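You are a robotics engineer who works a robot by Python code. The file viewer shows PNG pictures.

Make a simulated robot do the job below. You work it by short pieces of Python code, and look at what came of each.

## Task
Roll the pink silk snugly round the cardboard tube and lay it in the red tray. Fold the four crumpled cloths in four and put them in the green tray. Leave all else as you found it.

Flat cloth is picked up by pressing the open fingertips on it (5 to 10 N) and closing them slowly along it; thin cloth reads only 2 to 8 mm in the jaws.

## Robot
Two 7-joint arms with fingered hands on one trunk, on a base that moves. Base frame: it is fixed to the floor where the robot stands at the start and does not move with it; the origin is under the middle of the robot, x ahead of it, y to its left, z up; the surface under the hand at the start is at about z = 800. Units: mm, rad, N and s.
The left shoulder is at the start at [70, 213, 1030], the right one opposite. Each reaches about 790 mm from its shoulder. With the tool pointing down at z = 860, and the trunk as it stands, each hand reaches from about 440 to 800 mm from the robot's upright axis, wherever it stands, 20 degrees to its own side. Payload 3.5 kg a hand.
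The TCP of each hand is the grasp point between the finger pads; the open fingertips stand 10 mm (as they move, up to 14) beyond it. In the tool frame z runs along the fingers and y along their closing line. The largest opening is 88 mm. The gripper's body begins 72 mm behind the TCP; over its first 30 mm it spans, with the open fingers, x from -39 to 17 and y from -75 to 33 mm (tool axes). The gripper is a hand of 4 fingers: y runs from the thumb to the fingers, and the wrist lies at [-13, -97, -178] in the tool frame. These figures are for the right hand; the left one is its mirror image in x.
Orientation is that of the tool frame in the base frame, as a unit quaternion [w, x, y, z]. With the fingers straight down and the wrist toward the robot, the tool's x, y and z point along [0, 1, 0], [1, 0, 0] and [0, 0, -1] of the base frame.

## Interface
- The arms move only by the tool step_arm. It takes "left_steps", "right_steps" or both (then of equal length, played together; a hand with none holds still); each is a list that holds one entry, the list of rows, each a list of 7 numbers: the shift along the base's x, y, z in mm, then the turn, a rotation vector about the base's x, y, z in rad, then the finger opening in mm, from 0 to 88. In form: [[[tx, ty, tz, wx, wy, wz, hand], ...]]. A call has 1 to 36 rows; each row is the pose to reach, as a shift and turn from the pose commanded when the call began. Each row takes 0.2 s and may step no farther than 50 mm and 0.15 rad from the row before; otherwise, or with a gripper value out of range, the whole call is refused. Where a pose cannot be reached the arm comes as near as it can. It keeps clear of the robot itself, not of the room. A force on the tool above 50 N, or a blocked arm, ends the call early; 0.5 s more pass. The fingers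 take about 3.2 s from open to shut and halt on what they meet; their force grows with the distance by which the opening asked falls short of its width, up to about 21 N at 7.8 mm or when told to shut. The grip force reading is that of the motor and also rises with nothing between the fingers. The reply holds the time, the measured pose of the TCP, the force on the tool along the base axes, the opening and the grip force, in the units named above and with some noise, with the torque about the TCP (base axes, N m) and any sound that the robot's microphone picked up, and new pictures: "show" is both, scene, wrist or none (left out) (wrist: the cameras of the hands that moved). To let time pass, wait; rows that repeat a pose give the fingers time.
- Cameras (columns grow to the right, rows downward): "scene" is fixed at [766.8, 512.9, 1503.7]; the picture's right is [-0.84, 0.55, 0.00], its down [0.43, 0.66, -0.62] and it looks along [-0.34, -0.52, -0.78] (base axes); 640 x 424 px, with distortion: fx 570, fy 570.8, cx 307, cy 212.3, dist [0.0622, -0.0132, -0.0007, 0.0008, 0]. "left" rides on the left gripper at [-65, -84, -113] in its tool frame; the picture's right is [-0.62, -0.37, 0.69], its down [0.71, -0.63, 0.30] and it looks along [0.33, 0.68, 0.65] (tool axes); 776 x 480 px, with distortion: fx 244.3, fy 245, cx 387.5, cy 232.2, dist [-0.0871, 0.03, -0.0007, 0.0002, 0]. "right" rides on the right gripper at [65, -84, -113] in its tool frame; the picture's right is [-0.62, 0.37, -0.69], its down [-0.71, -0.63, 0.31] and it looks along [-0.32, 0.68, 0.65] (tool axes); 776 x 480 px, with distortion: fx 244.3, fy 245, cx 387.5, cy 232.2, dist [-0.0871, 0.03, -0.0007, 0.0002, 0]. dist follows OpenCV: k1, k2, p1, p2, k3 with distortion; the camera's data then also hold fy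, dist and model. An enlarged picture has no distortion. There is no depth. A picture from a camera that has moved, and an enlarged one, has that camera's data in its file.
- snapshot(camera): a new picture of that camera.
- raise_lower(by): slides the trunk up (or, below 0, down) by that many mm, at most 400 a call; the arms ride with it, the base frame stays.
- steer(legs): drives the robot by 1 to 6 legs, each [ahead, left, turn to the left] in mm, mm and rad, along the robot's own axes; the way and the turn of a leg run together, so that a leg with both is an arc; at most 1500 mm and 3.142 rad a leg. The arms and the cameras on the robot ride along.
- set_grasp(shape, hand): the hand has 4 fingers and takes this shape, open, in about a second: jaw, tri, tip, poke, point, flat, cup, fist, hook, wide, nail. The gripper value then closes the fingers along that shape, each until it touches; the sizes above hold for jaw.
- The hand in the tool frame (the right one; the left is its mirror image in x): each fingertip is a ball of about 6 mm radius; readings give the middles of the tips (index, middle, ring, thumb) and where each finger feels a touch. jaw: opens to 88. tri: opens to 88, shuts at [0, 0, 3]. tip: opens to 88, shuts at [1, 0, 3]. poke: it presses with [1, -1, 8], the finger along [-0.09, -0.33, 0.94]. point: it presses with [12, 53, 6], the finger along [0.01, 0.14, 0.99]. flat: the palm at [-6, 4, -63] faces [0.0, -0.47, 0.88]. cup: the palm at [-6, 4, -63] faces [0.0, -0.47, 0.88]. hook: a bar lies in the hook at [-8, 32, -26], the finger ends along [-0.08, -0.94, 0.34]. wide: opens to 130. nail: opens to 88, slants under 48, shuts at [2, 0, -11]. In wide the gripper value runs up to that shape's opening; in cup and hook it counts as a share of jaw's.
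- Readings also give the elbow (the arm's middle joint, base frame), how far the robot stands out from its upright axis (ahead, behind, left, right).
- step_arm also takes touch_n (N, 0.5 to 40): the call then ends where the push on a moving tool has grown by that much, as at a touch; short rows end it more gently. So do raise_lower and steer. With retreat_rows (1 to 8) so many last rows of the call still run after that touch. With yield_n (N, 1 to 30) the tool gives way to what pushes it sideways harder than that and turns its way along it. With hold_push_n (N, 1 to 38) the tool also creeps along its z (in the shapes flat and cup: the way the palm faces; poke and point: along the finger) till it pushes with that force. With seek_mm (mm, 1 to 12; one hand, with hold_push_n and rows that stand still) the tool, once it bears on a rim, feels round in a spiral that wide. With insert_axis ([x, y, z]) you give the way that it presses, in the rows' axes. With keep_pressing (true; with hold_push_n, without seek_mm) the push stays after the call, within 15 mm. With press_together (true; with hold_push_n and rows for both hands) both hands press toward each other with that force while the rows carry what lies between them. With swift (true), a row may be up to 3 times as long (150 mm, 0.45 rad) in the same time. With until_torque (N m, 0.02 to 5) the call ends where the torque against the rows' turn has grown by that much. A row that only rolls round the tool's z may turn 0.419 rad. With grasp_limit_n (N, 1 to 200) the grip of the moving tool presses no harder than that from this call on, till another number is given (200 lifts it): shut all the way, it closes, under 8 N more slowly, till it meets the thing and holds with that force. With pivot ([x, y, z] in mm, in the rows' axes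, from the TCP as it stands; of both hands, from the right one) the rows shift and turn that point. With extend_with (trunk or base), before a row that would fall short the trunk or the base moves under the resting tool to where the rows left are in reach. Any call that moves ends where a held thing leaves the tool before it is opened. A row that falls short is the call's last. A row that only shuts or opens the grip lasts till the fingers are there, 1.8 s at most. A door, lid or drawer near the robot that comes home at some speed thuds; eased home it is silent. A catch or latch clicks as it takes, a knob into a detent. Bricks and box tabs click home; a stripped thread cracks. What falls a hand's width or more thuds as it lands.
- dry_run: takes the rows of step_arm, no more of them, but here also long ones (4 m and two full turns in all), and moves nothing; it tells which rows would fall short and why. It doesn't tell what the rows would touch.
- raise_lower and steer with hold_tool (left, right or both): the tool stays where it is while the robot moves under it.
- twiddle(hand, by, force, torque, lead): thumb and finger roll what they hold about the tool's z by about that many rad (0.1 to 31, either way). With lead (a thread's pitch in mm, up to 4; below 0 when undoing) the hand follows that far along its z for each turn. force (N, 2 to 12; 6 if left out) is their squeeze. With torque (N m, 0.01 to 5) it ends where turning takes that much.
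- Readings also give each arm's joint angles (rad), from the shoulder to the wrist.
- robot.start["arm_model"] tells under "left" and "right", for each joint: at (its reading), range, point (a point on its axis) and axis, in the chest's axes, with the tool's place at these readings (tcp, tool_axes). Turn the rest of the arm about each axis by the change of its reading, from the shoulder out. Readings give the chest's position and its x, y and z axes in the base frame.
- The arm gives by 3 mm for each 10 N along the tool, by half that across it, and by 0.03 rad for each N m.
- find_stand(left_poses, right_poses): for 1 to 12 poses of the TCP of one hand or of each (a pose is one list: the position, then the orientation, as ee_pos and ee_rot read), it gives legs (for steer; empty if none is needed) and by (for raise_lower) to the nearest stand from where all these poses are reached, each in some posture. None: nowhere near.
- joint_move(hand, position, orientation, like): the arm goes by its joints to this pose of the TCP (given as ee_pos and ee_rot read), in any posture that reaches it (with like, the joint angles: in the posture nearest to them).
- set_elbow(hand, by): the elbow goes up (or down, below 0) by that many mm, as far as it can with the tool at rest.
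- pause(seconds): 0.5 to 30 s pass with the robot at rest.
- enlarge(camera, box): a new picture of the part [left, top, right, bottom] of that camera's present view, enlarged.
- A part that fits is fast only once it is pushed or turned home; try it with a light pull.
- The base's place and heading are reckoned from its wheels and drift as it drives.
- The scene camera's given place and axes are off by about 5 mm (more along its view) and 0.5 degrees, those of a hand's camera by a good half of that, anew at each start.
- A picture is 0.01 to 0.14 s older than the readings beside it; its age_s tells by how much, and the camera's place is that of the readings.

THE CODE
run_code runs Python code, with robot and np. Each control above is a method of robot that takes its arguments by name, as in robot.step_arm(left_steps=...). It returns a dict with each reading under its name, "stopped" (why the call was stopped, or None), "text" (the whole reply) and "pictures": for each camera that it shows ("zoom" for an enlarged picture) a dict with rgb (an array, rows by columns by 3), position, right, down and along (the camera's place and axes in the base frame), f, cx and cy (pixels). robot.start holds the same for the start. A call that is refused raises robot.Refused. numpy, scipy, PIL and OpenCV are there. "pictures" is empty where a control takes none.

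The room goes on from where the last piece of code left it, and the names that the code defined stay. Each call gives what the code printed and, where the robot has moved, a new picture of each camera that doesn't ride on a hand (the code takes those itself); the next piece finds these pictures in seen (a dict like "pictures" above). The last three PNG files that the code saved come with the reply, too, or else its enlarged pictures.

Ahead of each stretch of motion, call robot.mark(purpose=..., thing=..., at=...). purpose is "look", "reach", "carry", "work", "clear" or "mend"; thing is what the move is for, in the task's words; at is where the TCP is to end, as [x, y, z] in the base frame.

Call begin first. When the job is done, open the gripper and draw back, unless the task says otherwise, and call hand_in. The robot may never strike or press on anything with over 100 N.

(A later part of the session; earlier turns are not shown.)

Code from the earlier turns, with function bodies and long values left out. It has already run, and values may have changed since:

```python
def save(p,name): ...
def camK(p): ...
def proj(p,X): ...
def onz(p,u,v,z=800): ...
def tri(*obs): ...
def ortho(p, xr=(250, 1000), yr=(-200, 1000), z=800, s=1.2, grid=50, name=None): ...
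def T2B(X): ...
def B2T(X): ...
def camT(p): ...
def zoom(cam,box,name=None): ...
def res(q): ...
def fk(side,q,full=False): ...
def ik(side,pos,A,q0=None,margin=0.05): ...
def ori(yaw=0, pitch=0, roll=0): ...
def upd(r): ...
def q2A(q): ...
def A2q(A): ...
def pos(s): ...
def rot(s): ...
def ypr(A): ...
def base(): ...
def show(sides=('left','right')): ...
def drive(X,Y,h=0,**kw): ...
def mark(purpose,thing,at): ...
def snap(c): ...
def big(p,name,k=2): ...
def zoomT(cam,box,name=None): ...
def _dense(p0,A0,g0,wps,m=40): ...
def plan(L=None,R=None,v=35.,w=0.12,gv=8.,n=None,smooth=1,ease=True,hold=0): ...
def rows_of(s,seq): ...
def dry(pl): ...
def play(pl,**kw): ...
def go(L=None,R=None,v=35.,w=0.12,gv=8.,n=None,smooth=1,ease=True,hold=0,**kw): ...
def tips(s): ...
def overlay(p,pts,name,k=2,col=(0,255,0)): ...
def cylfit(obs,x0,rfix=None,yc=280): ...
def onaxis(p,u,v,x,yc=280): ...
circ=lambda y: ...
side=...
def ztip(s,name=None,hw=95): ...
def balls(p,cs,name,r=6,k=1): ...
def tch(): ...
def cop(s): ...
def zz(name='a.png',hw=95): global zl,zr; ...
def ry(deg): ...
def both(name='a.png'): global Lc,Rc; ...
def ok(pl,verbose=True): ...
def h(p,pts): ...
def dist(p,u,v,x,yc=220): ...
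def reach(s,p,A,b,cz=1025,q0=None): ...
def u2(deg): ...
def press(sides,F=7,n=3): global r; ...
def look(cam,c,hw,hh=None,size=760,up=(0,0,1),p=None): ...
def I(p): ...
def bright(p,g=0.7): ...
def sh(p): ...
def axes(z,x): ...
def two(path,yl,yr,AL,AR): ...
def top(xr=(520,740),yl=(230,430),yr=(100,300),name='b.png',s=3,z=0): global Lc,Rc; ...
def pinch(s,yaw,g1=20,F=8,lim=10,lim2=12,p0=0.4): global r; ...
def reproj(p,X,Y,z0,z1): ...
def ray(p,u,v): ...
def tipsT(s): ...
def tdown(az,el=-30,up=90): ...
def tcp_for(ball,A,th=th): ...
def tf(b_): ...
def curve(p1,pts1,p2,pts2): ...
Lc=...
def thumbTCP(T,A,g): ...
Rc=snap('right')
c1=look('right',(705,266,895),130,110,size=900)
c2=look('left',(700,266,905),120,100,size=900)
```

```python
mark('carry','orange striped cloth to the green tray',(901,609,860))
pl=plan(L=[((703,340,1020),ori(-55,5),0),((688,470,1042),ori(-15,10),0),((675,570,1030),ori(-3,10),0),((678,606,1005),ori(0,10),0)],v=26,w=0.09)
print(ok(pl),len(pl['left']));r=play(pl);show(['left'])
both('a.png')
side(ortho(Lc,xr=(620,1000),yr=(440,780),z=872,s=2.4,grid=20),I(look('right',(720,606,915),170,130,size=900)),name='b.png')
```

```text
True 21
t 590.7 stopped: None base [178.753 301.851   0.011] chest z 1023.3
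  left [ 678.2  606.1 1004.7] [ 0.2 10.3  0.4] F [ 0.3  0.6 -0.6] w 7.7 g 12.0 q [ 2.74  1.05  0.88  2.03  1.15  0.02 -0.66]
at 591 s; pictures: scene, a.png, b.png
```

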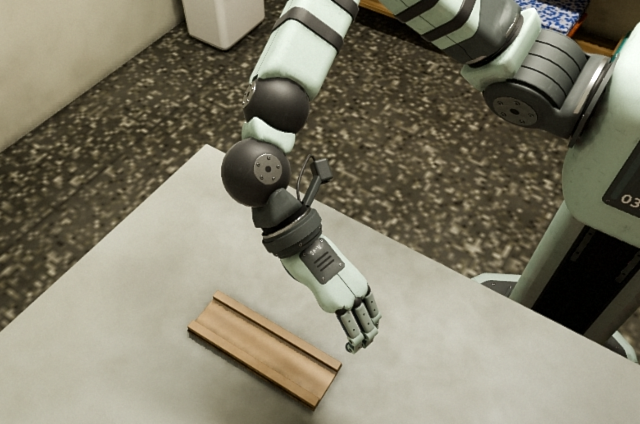

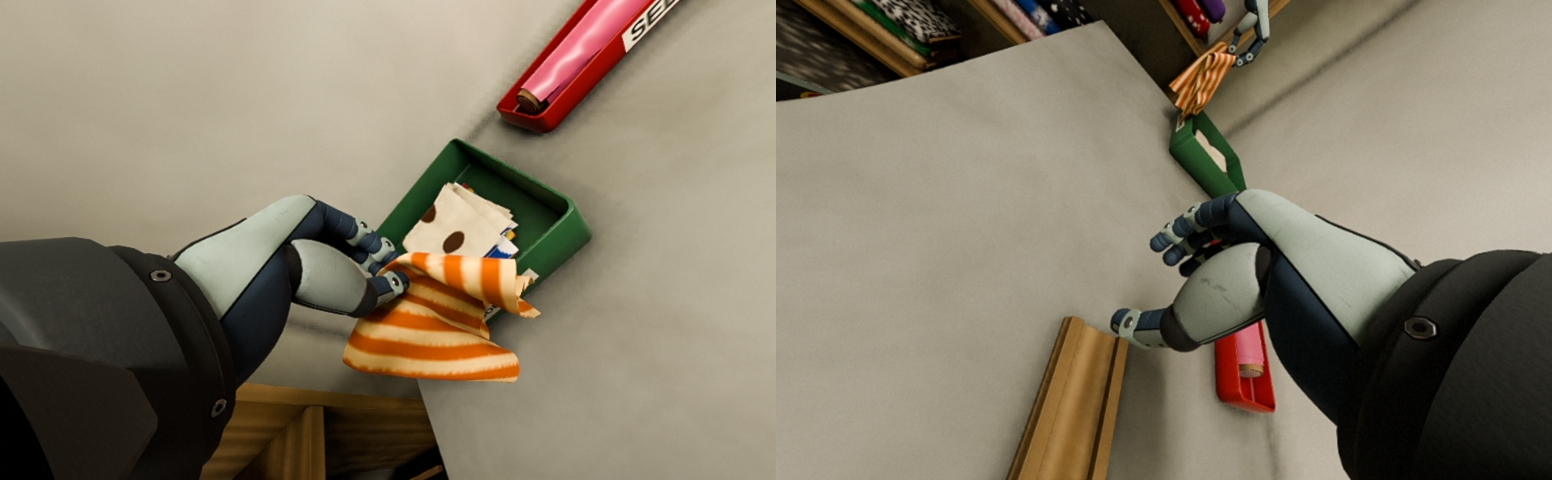

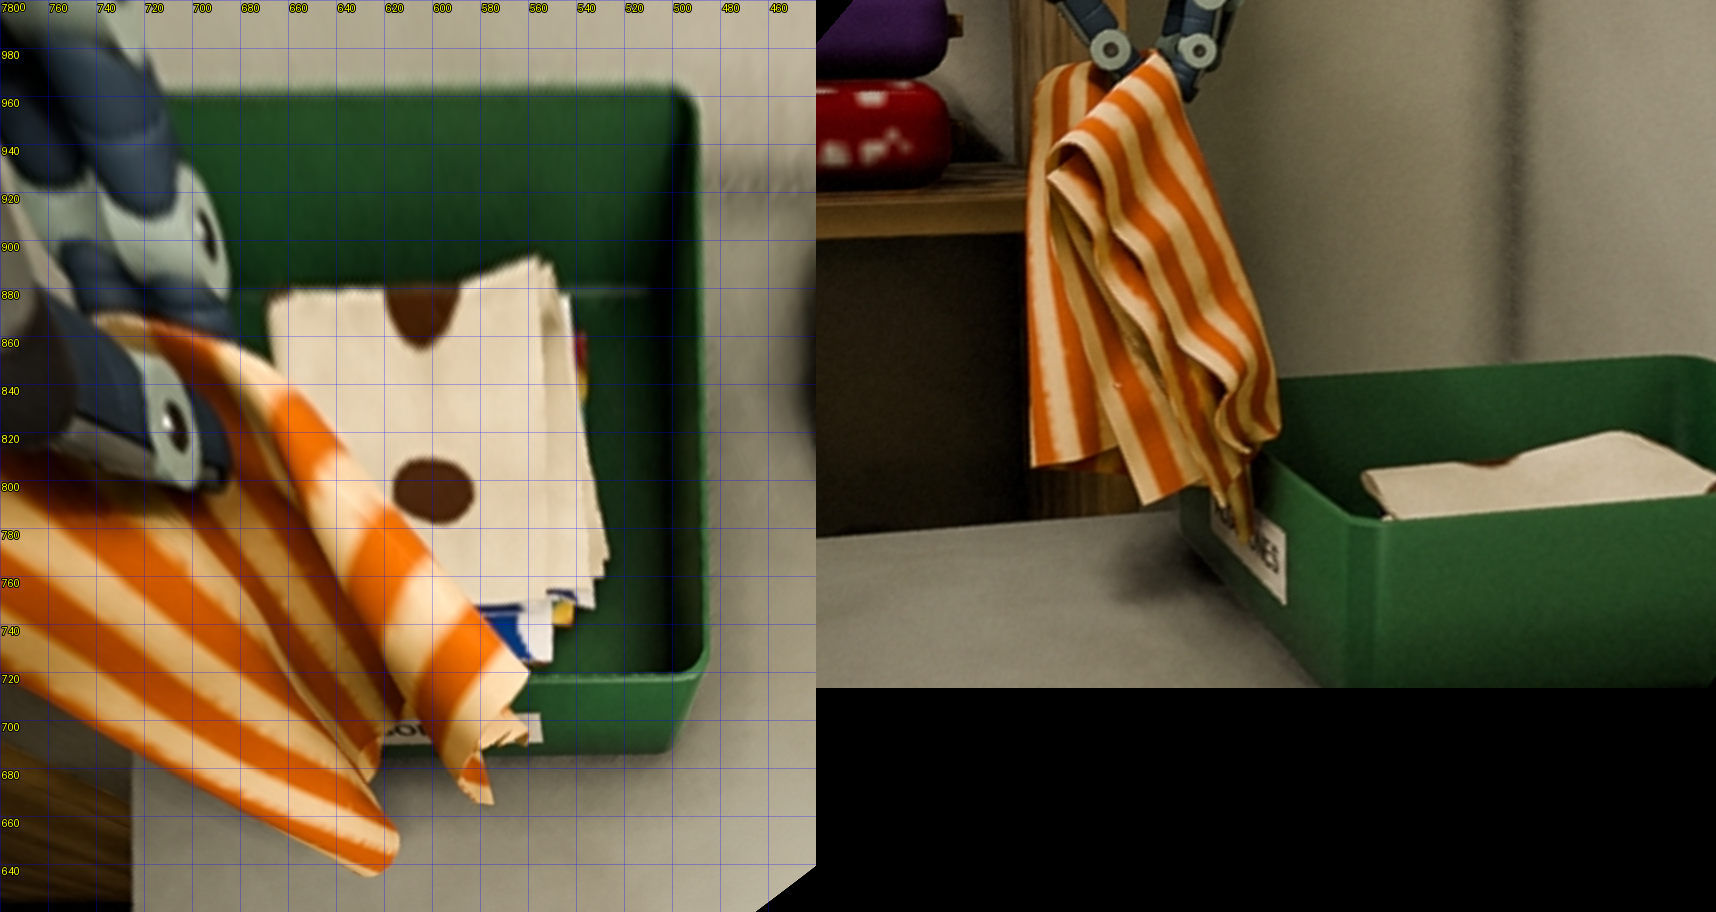

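```python
pl=plan(L=[((706,611,980),ori(0,9),0),((776,611,953),ori(0,7),0),((822,611,930),ori(0,5),0)],v=14)
print(ok(pl),len(pl['left']));r=play(pl);show(['left'])
both('a.png')
side(I(look('left',(750,611,890),130,110,size=900)),I(look('right',(760,606,900),150,110,size=900)),name='b.png')
```

```text
True 13
t 594.5 stopped: None base [178.753 301.851   0.011] chest z 1023.2
  left [821.7 610.8 930.2] [-0.2  4.9  0.1] F [ 0.2  0.3 -0.6] w 7.7 g 11.9 q [ 2.28  0.7   0.81  1.38  0.79 -0.11 -0.84]
at 595 s; pictures: scene, a.png, b.png
```

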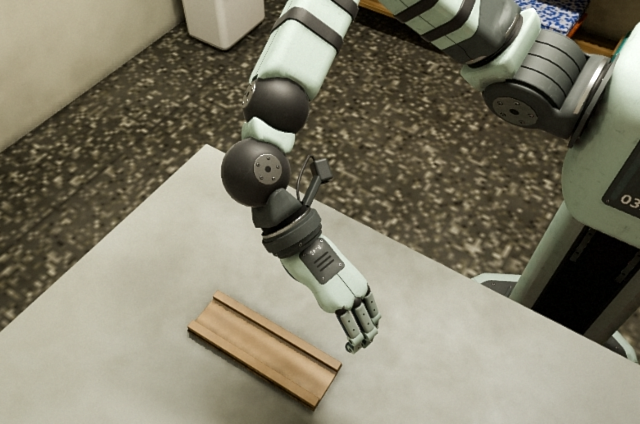

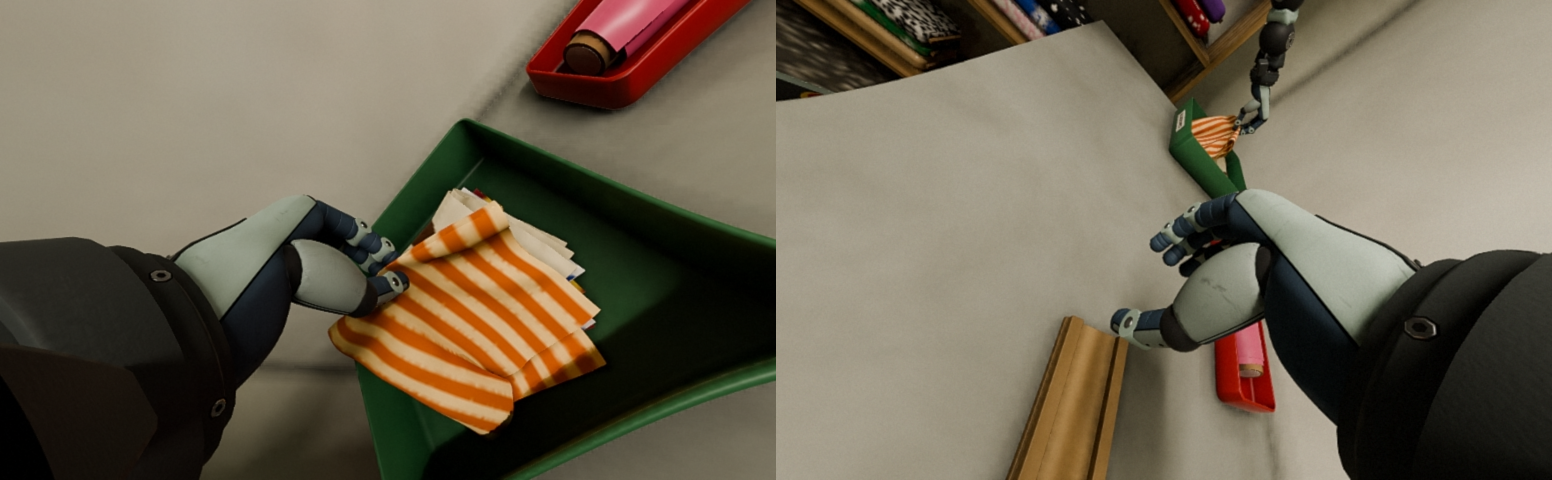

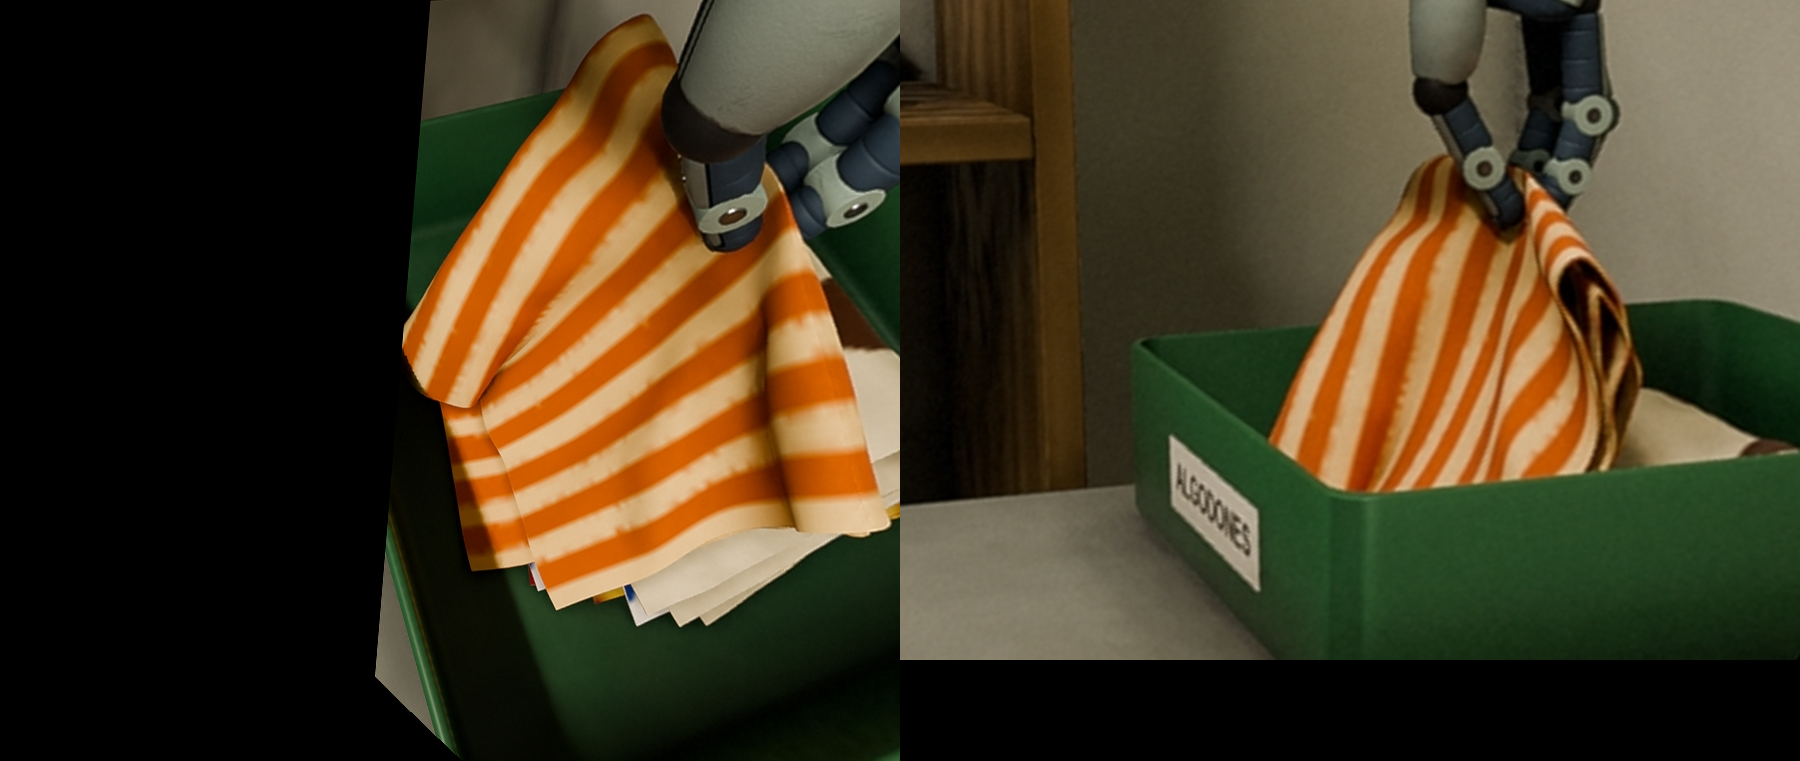

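```python
c=look('left',(775,611,850),120,120,size=900)
side(I(c),ortho(Lc,xr=(690,980),yr=(470,760),z=832,s=3,grid=20),name='b.png')
```

```text
at 595 s; pictures: b.png
```

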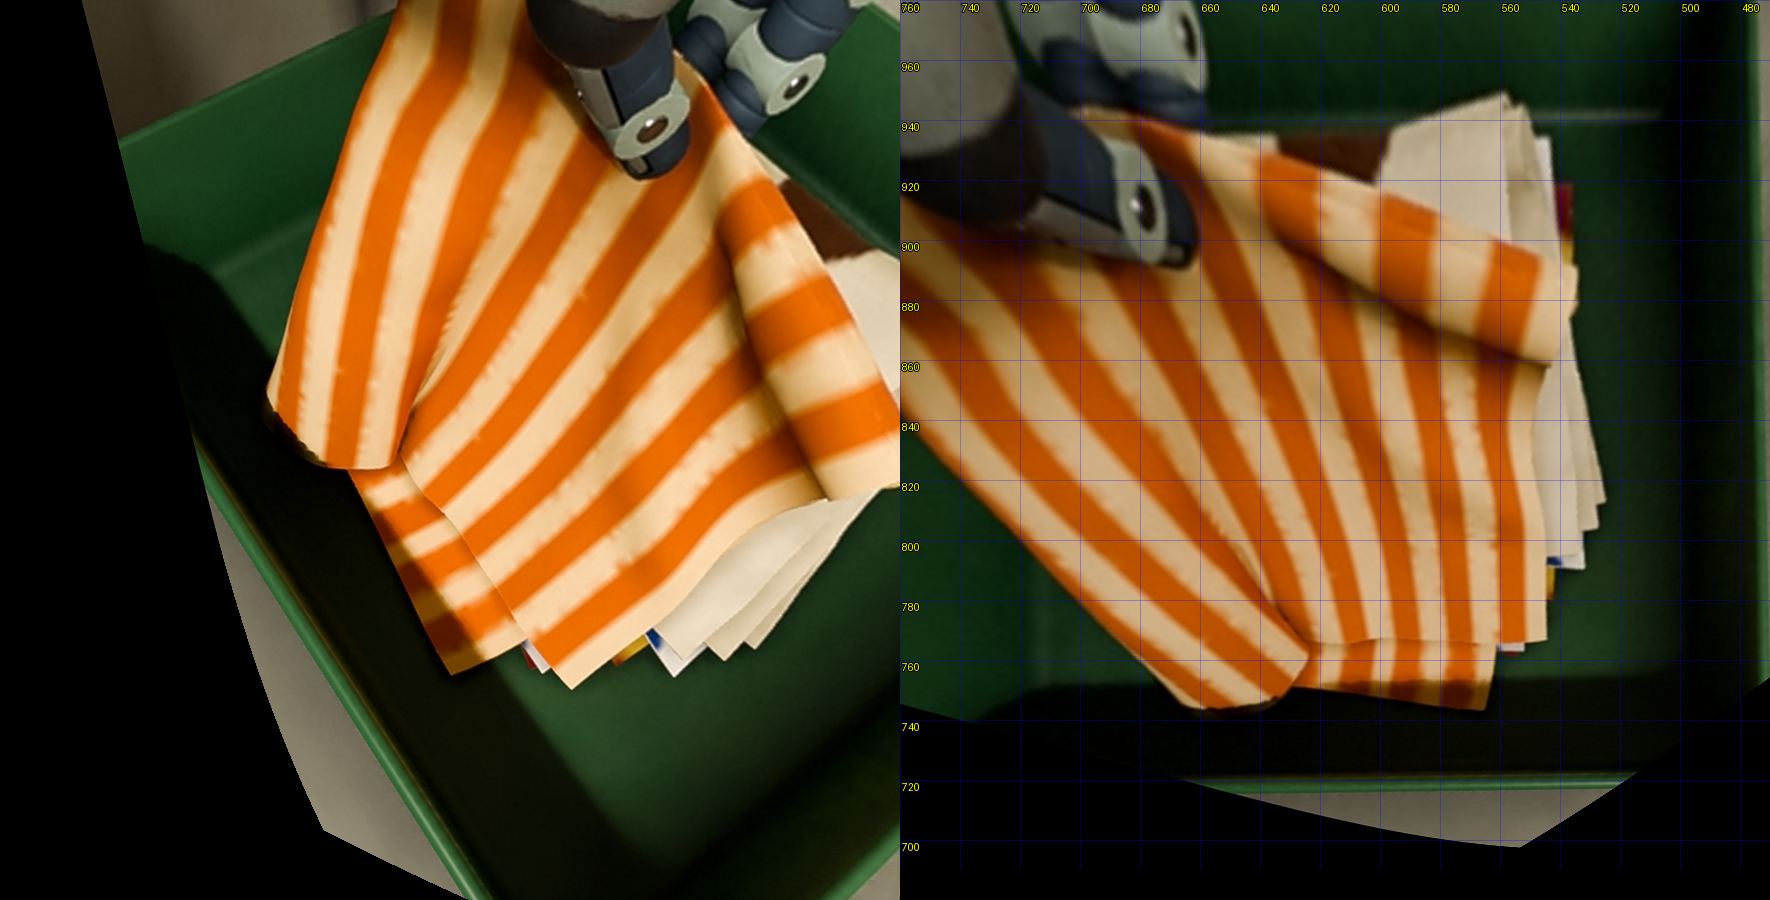

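```python
pl=plan(L=[((852,611,917),ori(0,4),0),((886,611,894),ori(0,2.5),0)],v=11)
print(ok(pl),len(pl['left']));r=play(pl);show(['left'])
Lc=snap('left');c=look('left',(815,615,850),125,110,size=900)
side(I(c),ortho(Lc,xr=(690,980),yr=(470,760),z=836,s=3,grid=20),name='b.png')
I(look('right',(830,611,880),130,80,size=900)).save('c.png')
```

```text
True 8
t 597.0 stopped: None base [178.753 301.851   0.011] chest z 1023.2
  left [886.1 610.1 894.5] [ 0.1  2.7 -0.1] F [ 0.1  0.6 -0.3] w 7.7 g 12.3 q [ 2.04  0.47  0.77  0.91  0.69 -0.32 -0.89]
at 597 s; pictures: scene, b.png, c.png
```

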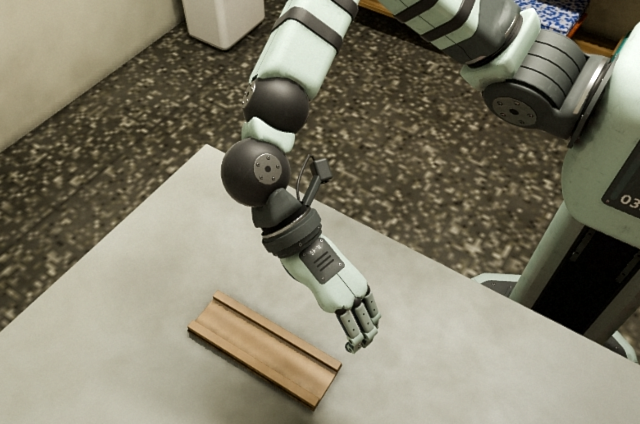

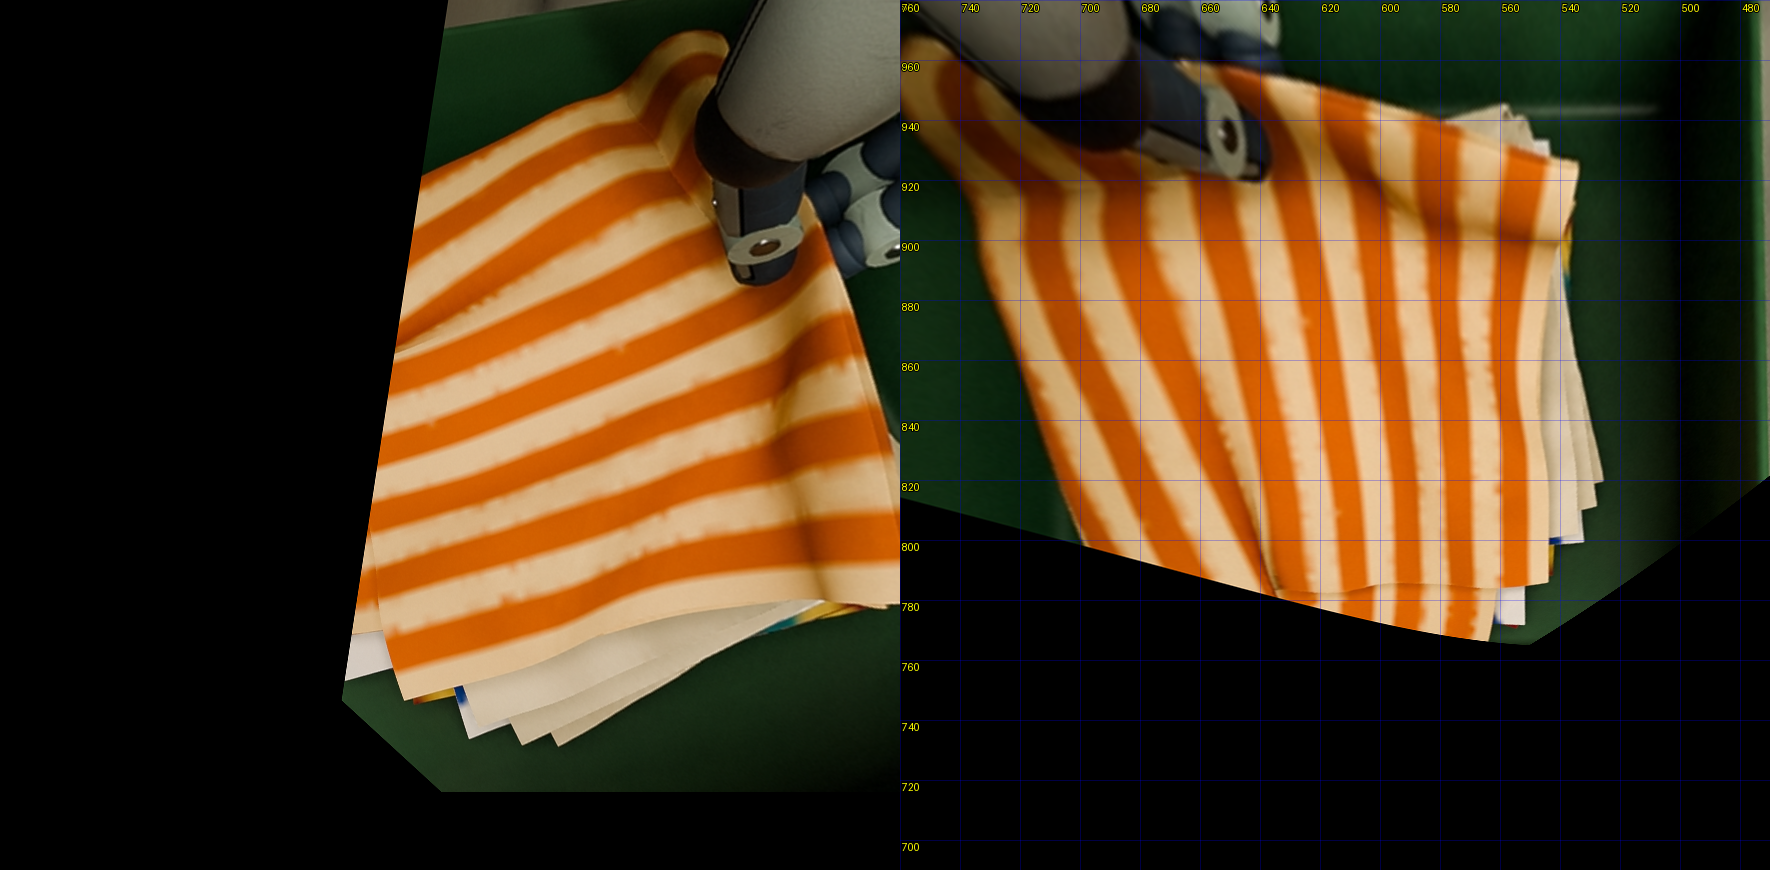

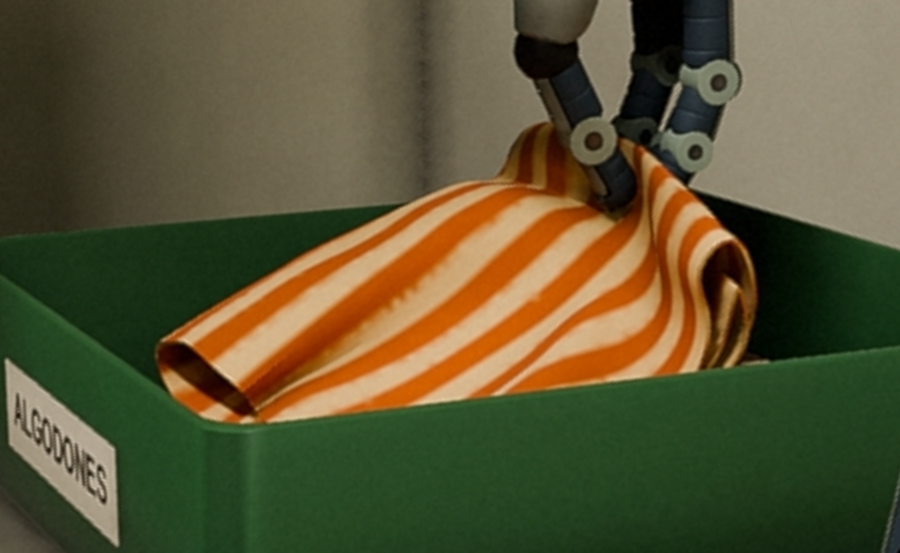

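```python
pl=plan(L=[((899,610,878),ori(0,1.5),0),((906,610,860),ori(0,1),0)],v=7)
print(ok(pl),len(pl['left']));r=play(pl,touch_n=3);show(['left'])
Lc=snap('left');c=look('left',(840,615,845),110,100,size=900)
side(I(c),I(look('right',(840,611,865),130,80,size=900)),name='b.png')
```

```text
True 7
t 599.7 stopped: None base [178.753 301.851   0.011] chest z 1023.2
  left [905.9 610.9 859.5] [ 0.1  0.7 -0.2] F [0.1 0.4 0.1] w 7.7 g 12.0 q [ 1.89  0.35  0.72  0.64  0.63 -0.46 -0.89]
at 600 s; pictures: scene, b.png
```

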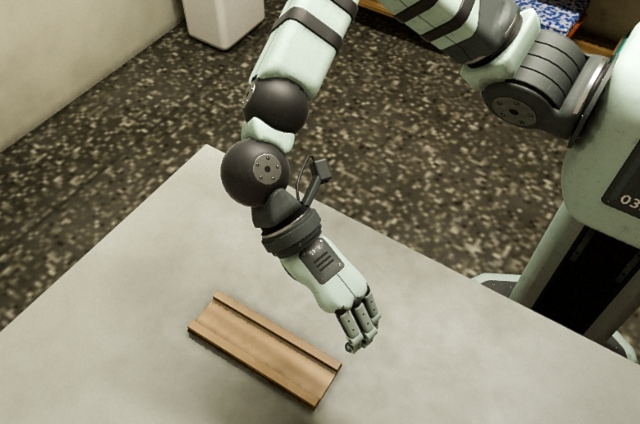

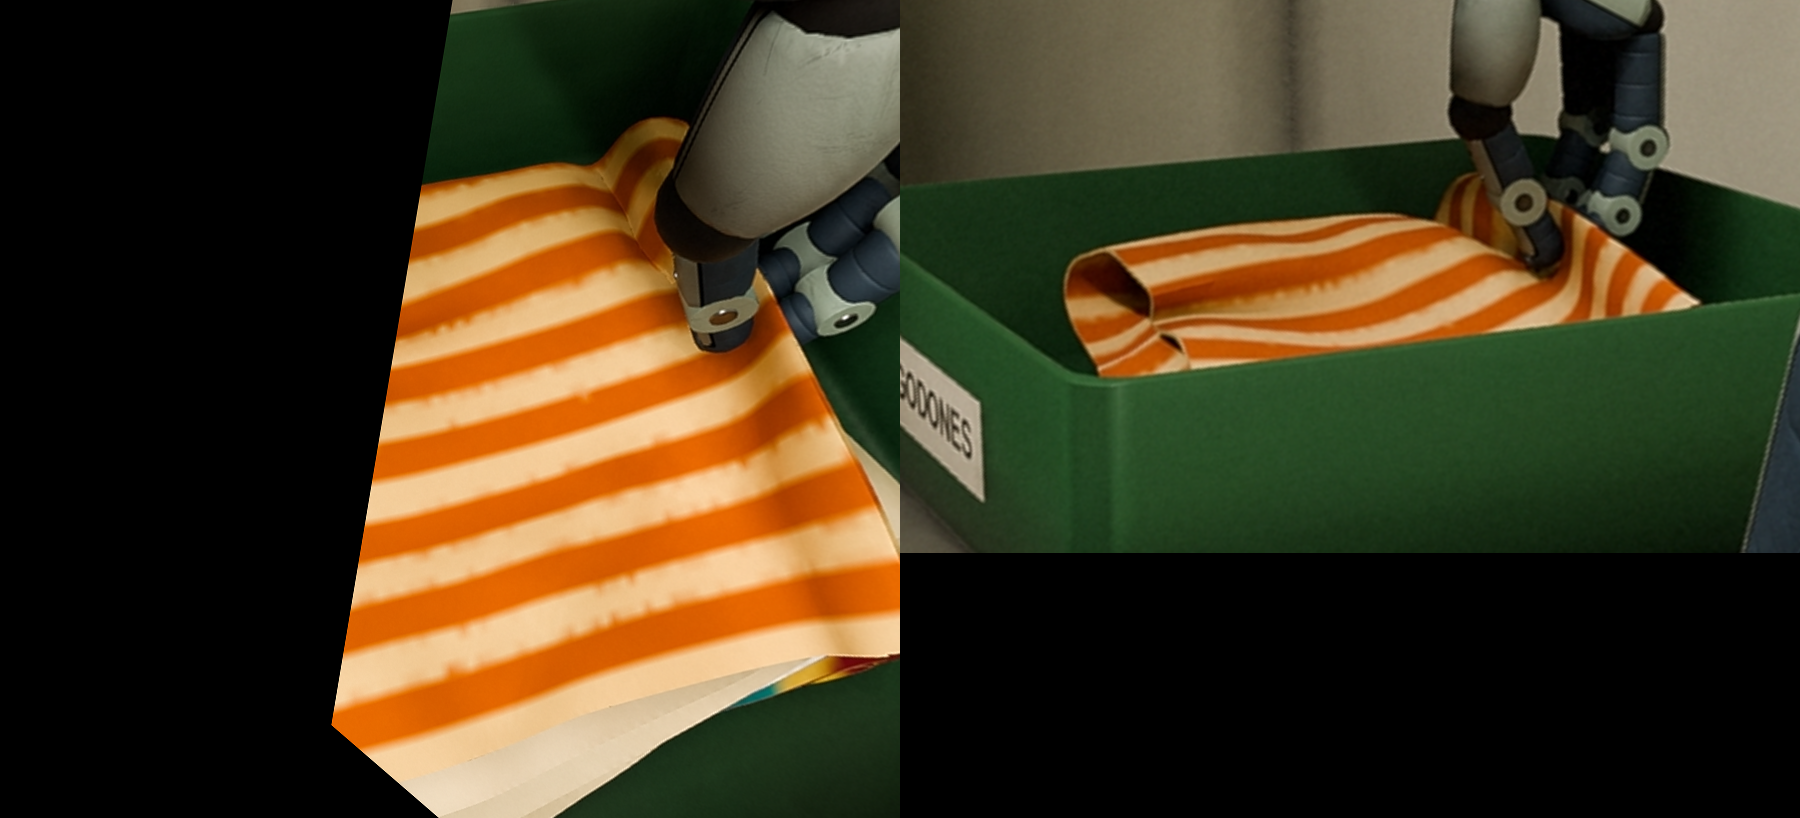

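```python
mark('clear','orange striped cloth',(800,600,955))
r=go(L=[((909,611,857),ori(0,1),22)],n=7,ease=False)
pl=plan(L=[((916,612,882),ori(0,3),24),((900,611,915),ori(0,4),26),((800,600,955),ori(0,5),30)],v=20)
print(ok(pl),len(pl['left']));r=play(pl);show(['left'])
Lc=snap('left');c=look('left',(845,612,845),135,120,size=900)
side(I(c),ortho(Lc,xr=(690,980),yr=(470,760),z=840,s=3,grid=20),name='b.png')
I(look('right',(840,611,865),140,80,size=1100)).save('c.png')
```

```text
True 10
t 604.2 stopped: None base [178.753 301.851   0.011] chest z 1024.2
  left [799.5 600.5 954.8] [0.  4.8 0. ] F [ 0.4  0.5 -0.4] w 29.3 g 0.2 q [ 2.35  0.73  0.84  1.48  0.88 -0.1  -0.81]
at 604 s; pictures: scene, b.png, c.png
```

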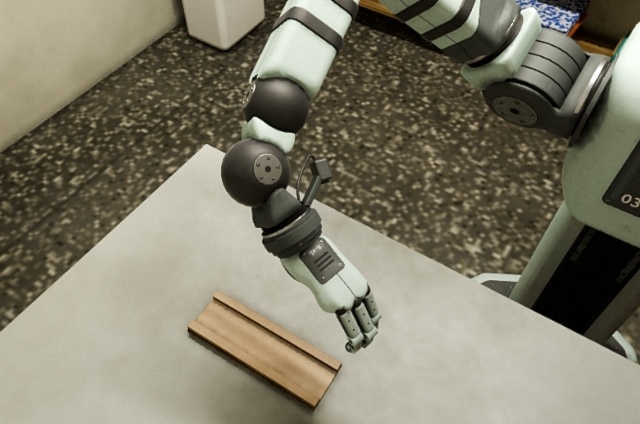

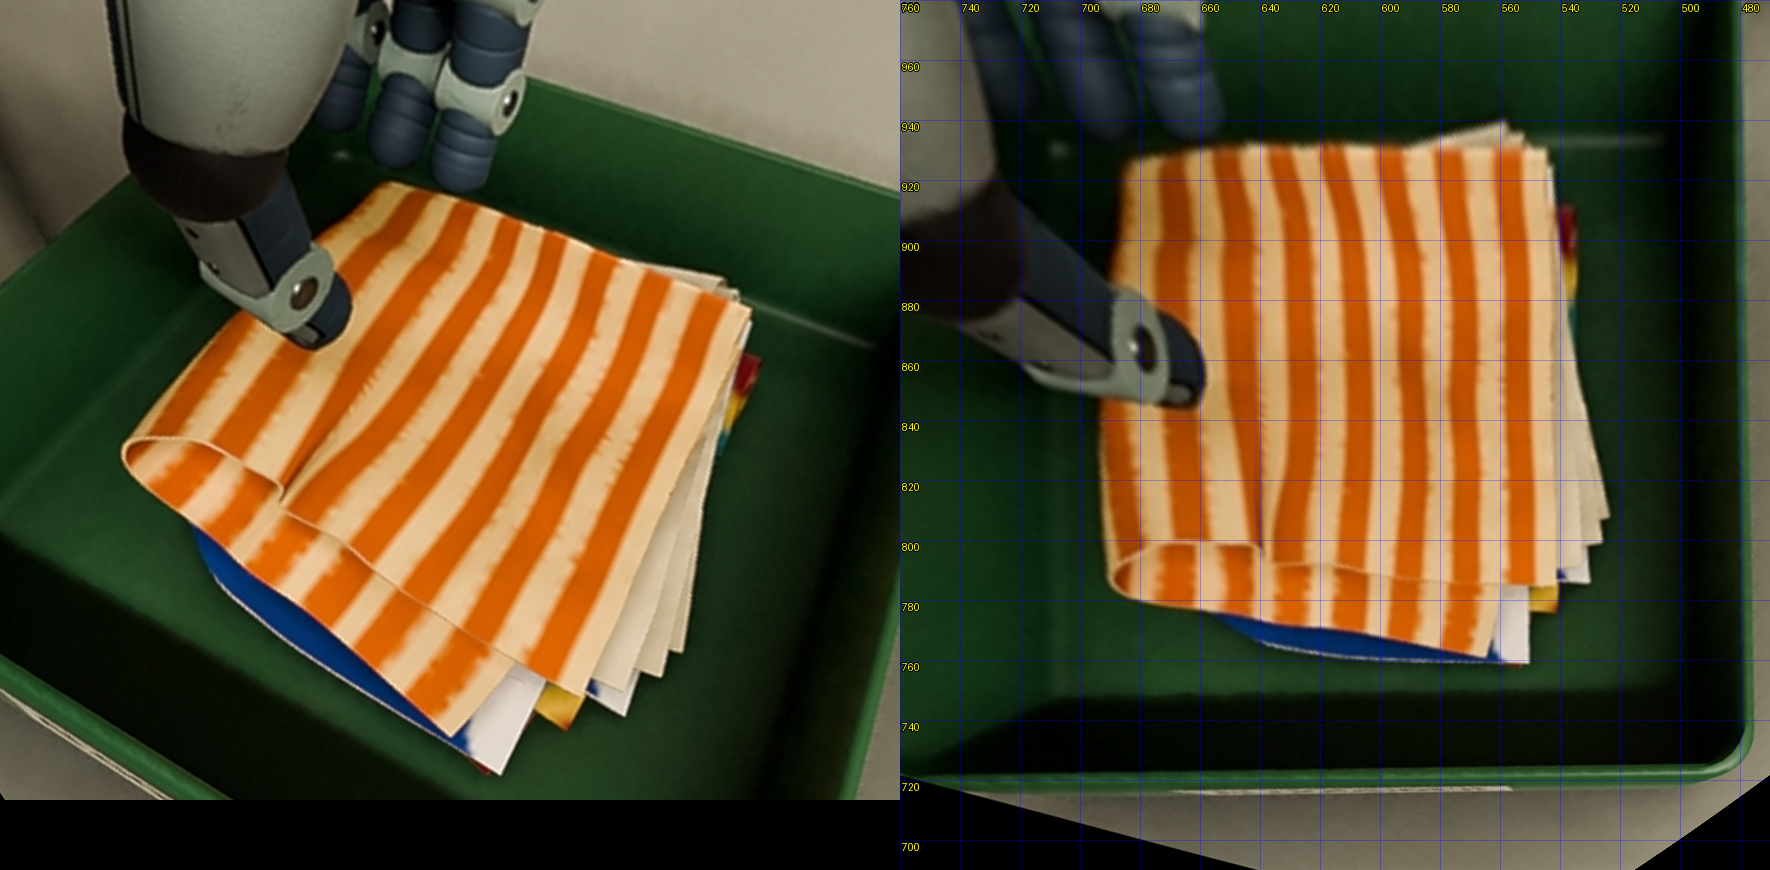

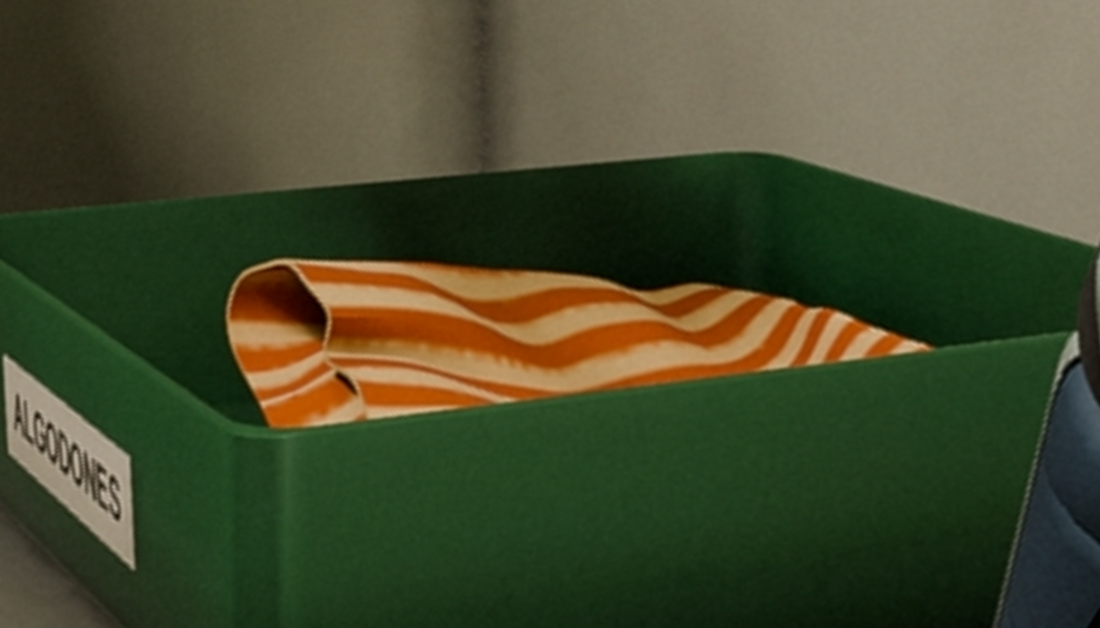

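```python
cl=look('left',(800,650,855),75,60,size=900);cr=look('right',(800,650,855),75,60,size=900)
side(I(cl),I(cr),name='b.png')
```

```text
at 604 s; pictures: b.png
```

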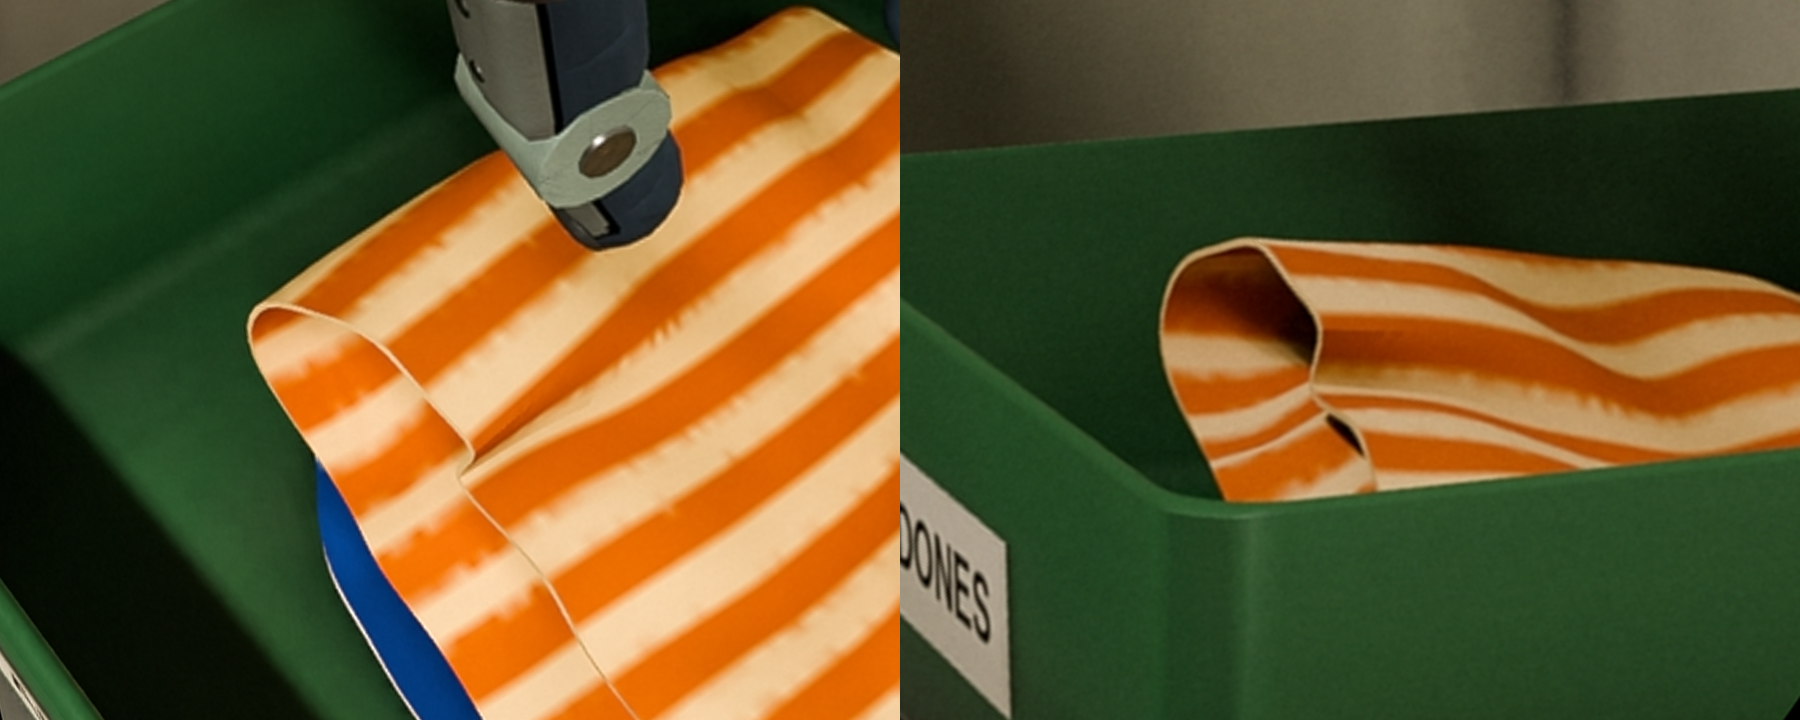

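```python
print('crease',tri((cl,461,478),(cr,1312-900,390)))
print('top',tri((cl,378,343),(cr,1270-900,250)),tri((cl,340,322),(cr,1255-900,241)))
print('side',tri((cl,250,325),(cr,1162-900,325)))
print('step',tri((cl,470,447),(cr,1319-900,328)))
```

```text
crease (array([786.8, 631.1, 855. ]), [0.2, 0.2])
top (array([784.9, 648.2, 874.9]), [0.4, 0.4]) (array([783.6, 654.7, 875.2]), [1.3, 1.3])
side (array([776.2, 675.2, 857.8]), [1.0, 1.0])
step (array([787.3, 629.6, 865.5]), [0.1, 0.1])
at 604 s; pictures: none, as the robot has not moved
```

```python
mark('work','folded cloths in the green tray, pat the fold flat',(846,660,828))
pl=plan(L=[((835,648,925),ori(0,2),65),((846,660,888),ori(0,0.5),78)],v=20,gv=7)
print(ok(pl),len(pl['left']));r=play(pl)
pl=plan(L=[((846,660,824),ori(0,0.5),78)],v=5,ease=False);print(ok(pl))
r=play(pl,touch_n=3.5);show(['left'])
Lc=snap('left');c=look('left',(830,630,835),110,100,size=900)
side(I(c),I(look('right',(840,640,850),120,80,size=900)),name='b.png')
```

```text
True 9
True
STOPPED: stopped in row 13 (left hand): the force on the tool changed by as much as was asked; the commanded pose now lies on the row's line, as far along as the tool got
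t 609.8 stopped: stopped in row 13 (left hand): the force on the tool changed by as much as was asked; the commanded pose now lies on the row's line, as far along as the tool got base [178.753 301.851   0.011] chest z 1024.1
  left [846.2 659.6 829.4] [-0.2  0.7 -0.2] F [0.4 0.8 2.3] w 78.7 g 0.0 q [ 1.99  0.68  0.79  1.11  0.63 -0.19 -0.97]
at 610 s; pictures: scene, b.png
```

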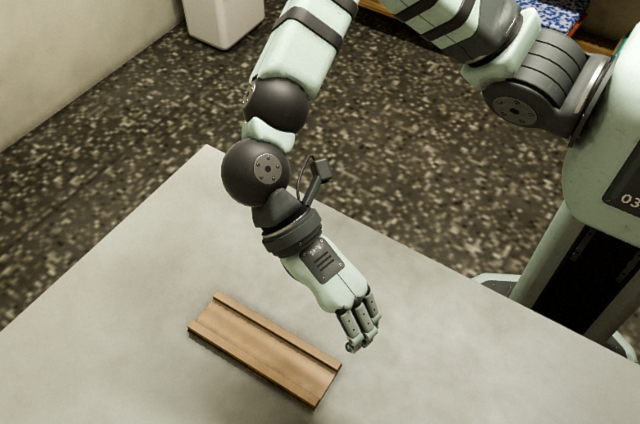

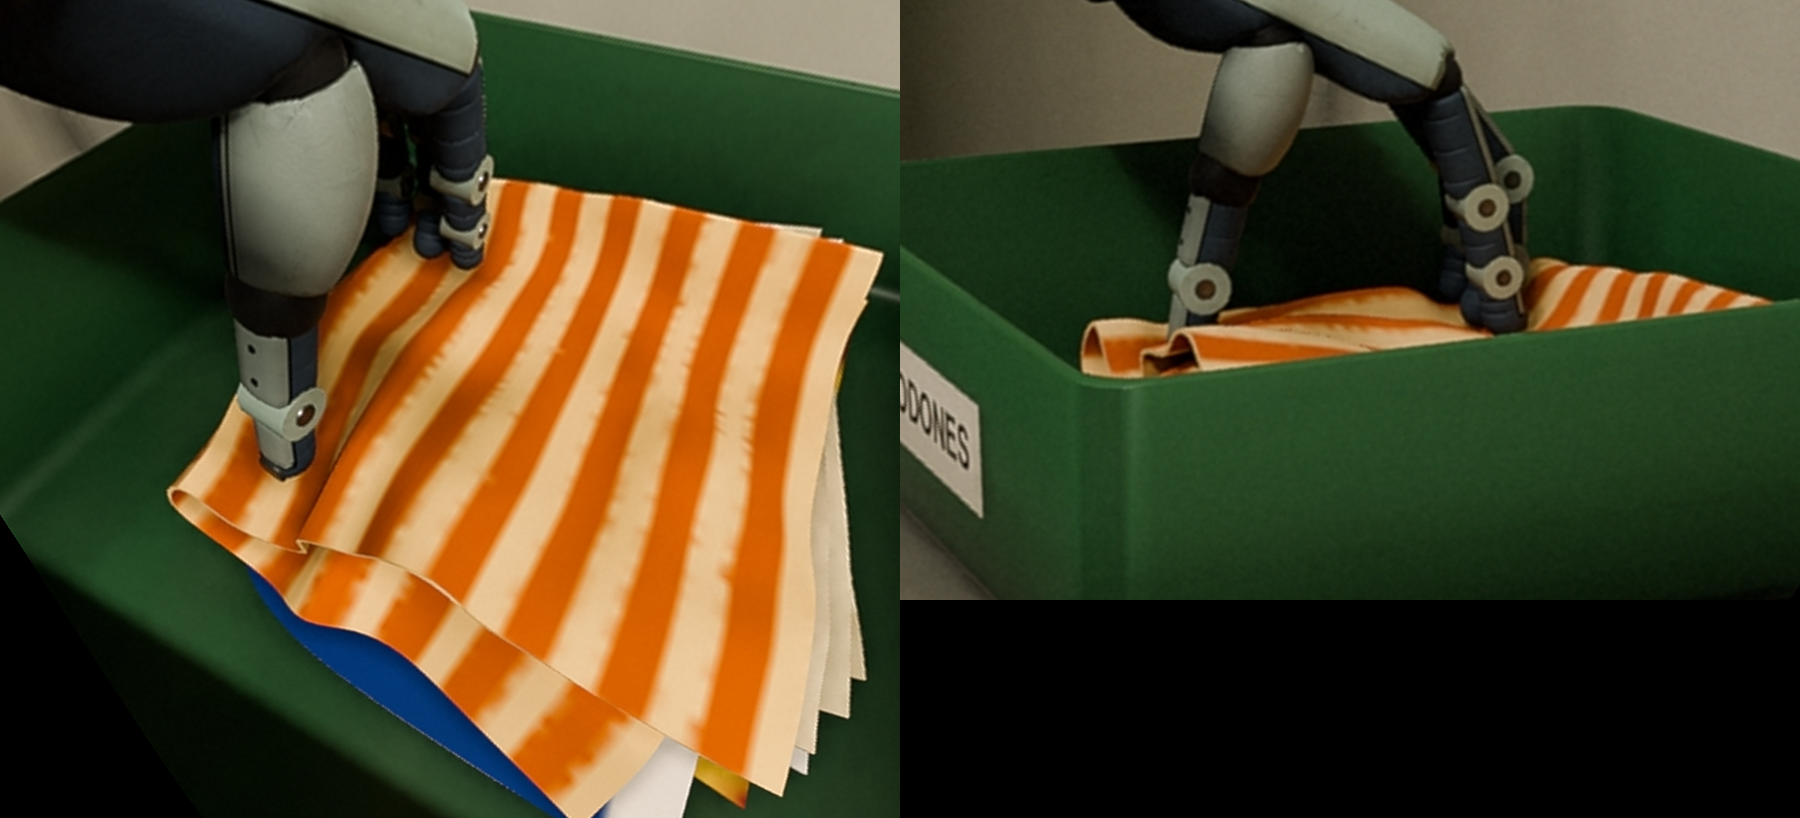

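```python
mark('clear','folded cloths in the green tray',(760,590,975))
r=go(L=[((846,660,880),None,None)],v=10)
pl=plan(L=[((835,650,925),ori(0,2),78),((760,600,975),ori(0,5),78)],v=26)
print(ok(pl),len(pl['left']));r=play(pl);show(['left'])
Lc=snap('left');c=look('left',(845,612,845),135,120,size=900)
side(I(c),ortho(Lc,xr=(690,980),yr=(470,760),z=840,s=3,grid=20),name='b.png')
I(look('right',(840,611,865),140,80,size=1100)).save('c.png')
```

```text
True 8
t 613.8 stopped: None base [178.753 301.851   0.011] chest z 1025.0
  left [759.6 600.3 975.3] [0.3 5.3 0.1] F [ 0.1  0.6 -0.1] w 78.5 g 0.1 q [ 2.47  0.82  0.86  1.66  0.97 -0.06 -0.76]
at 614 s; pictures: scene, b.png, c.png
```

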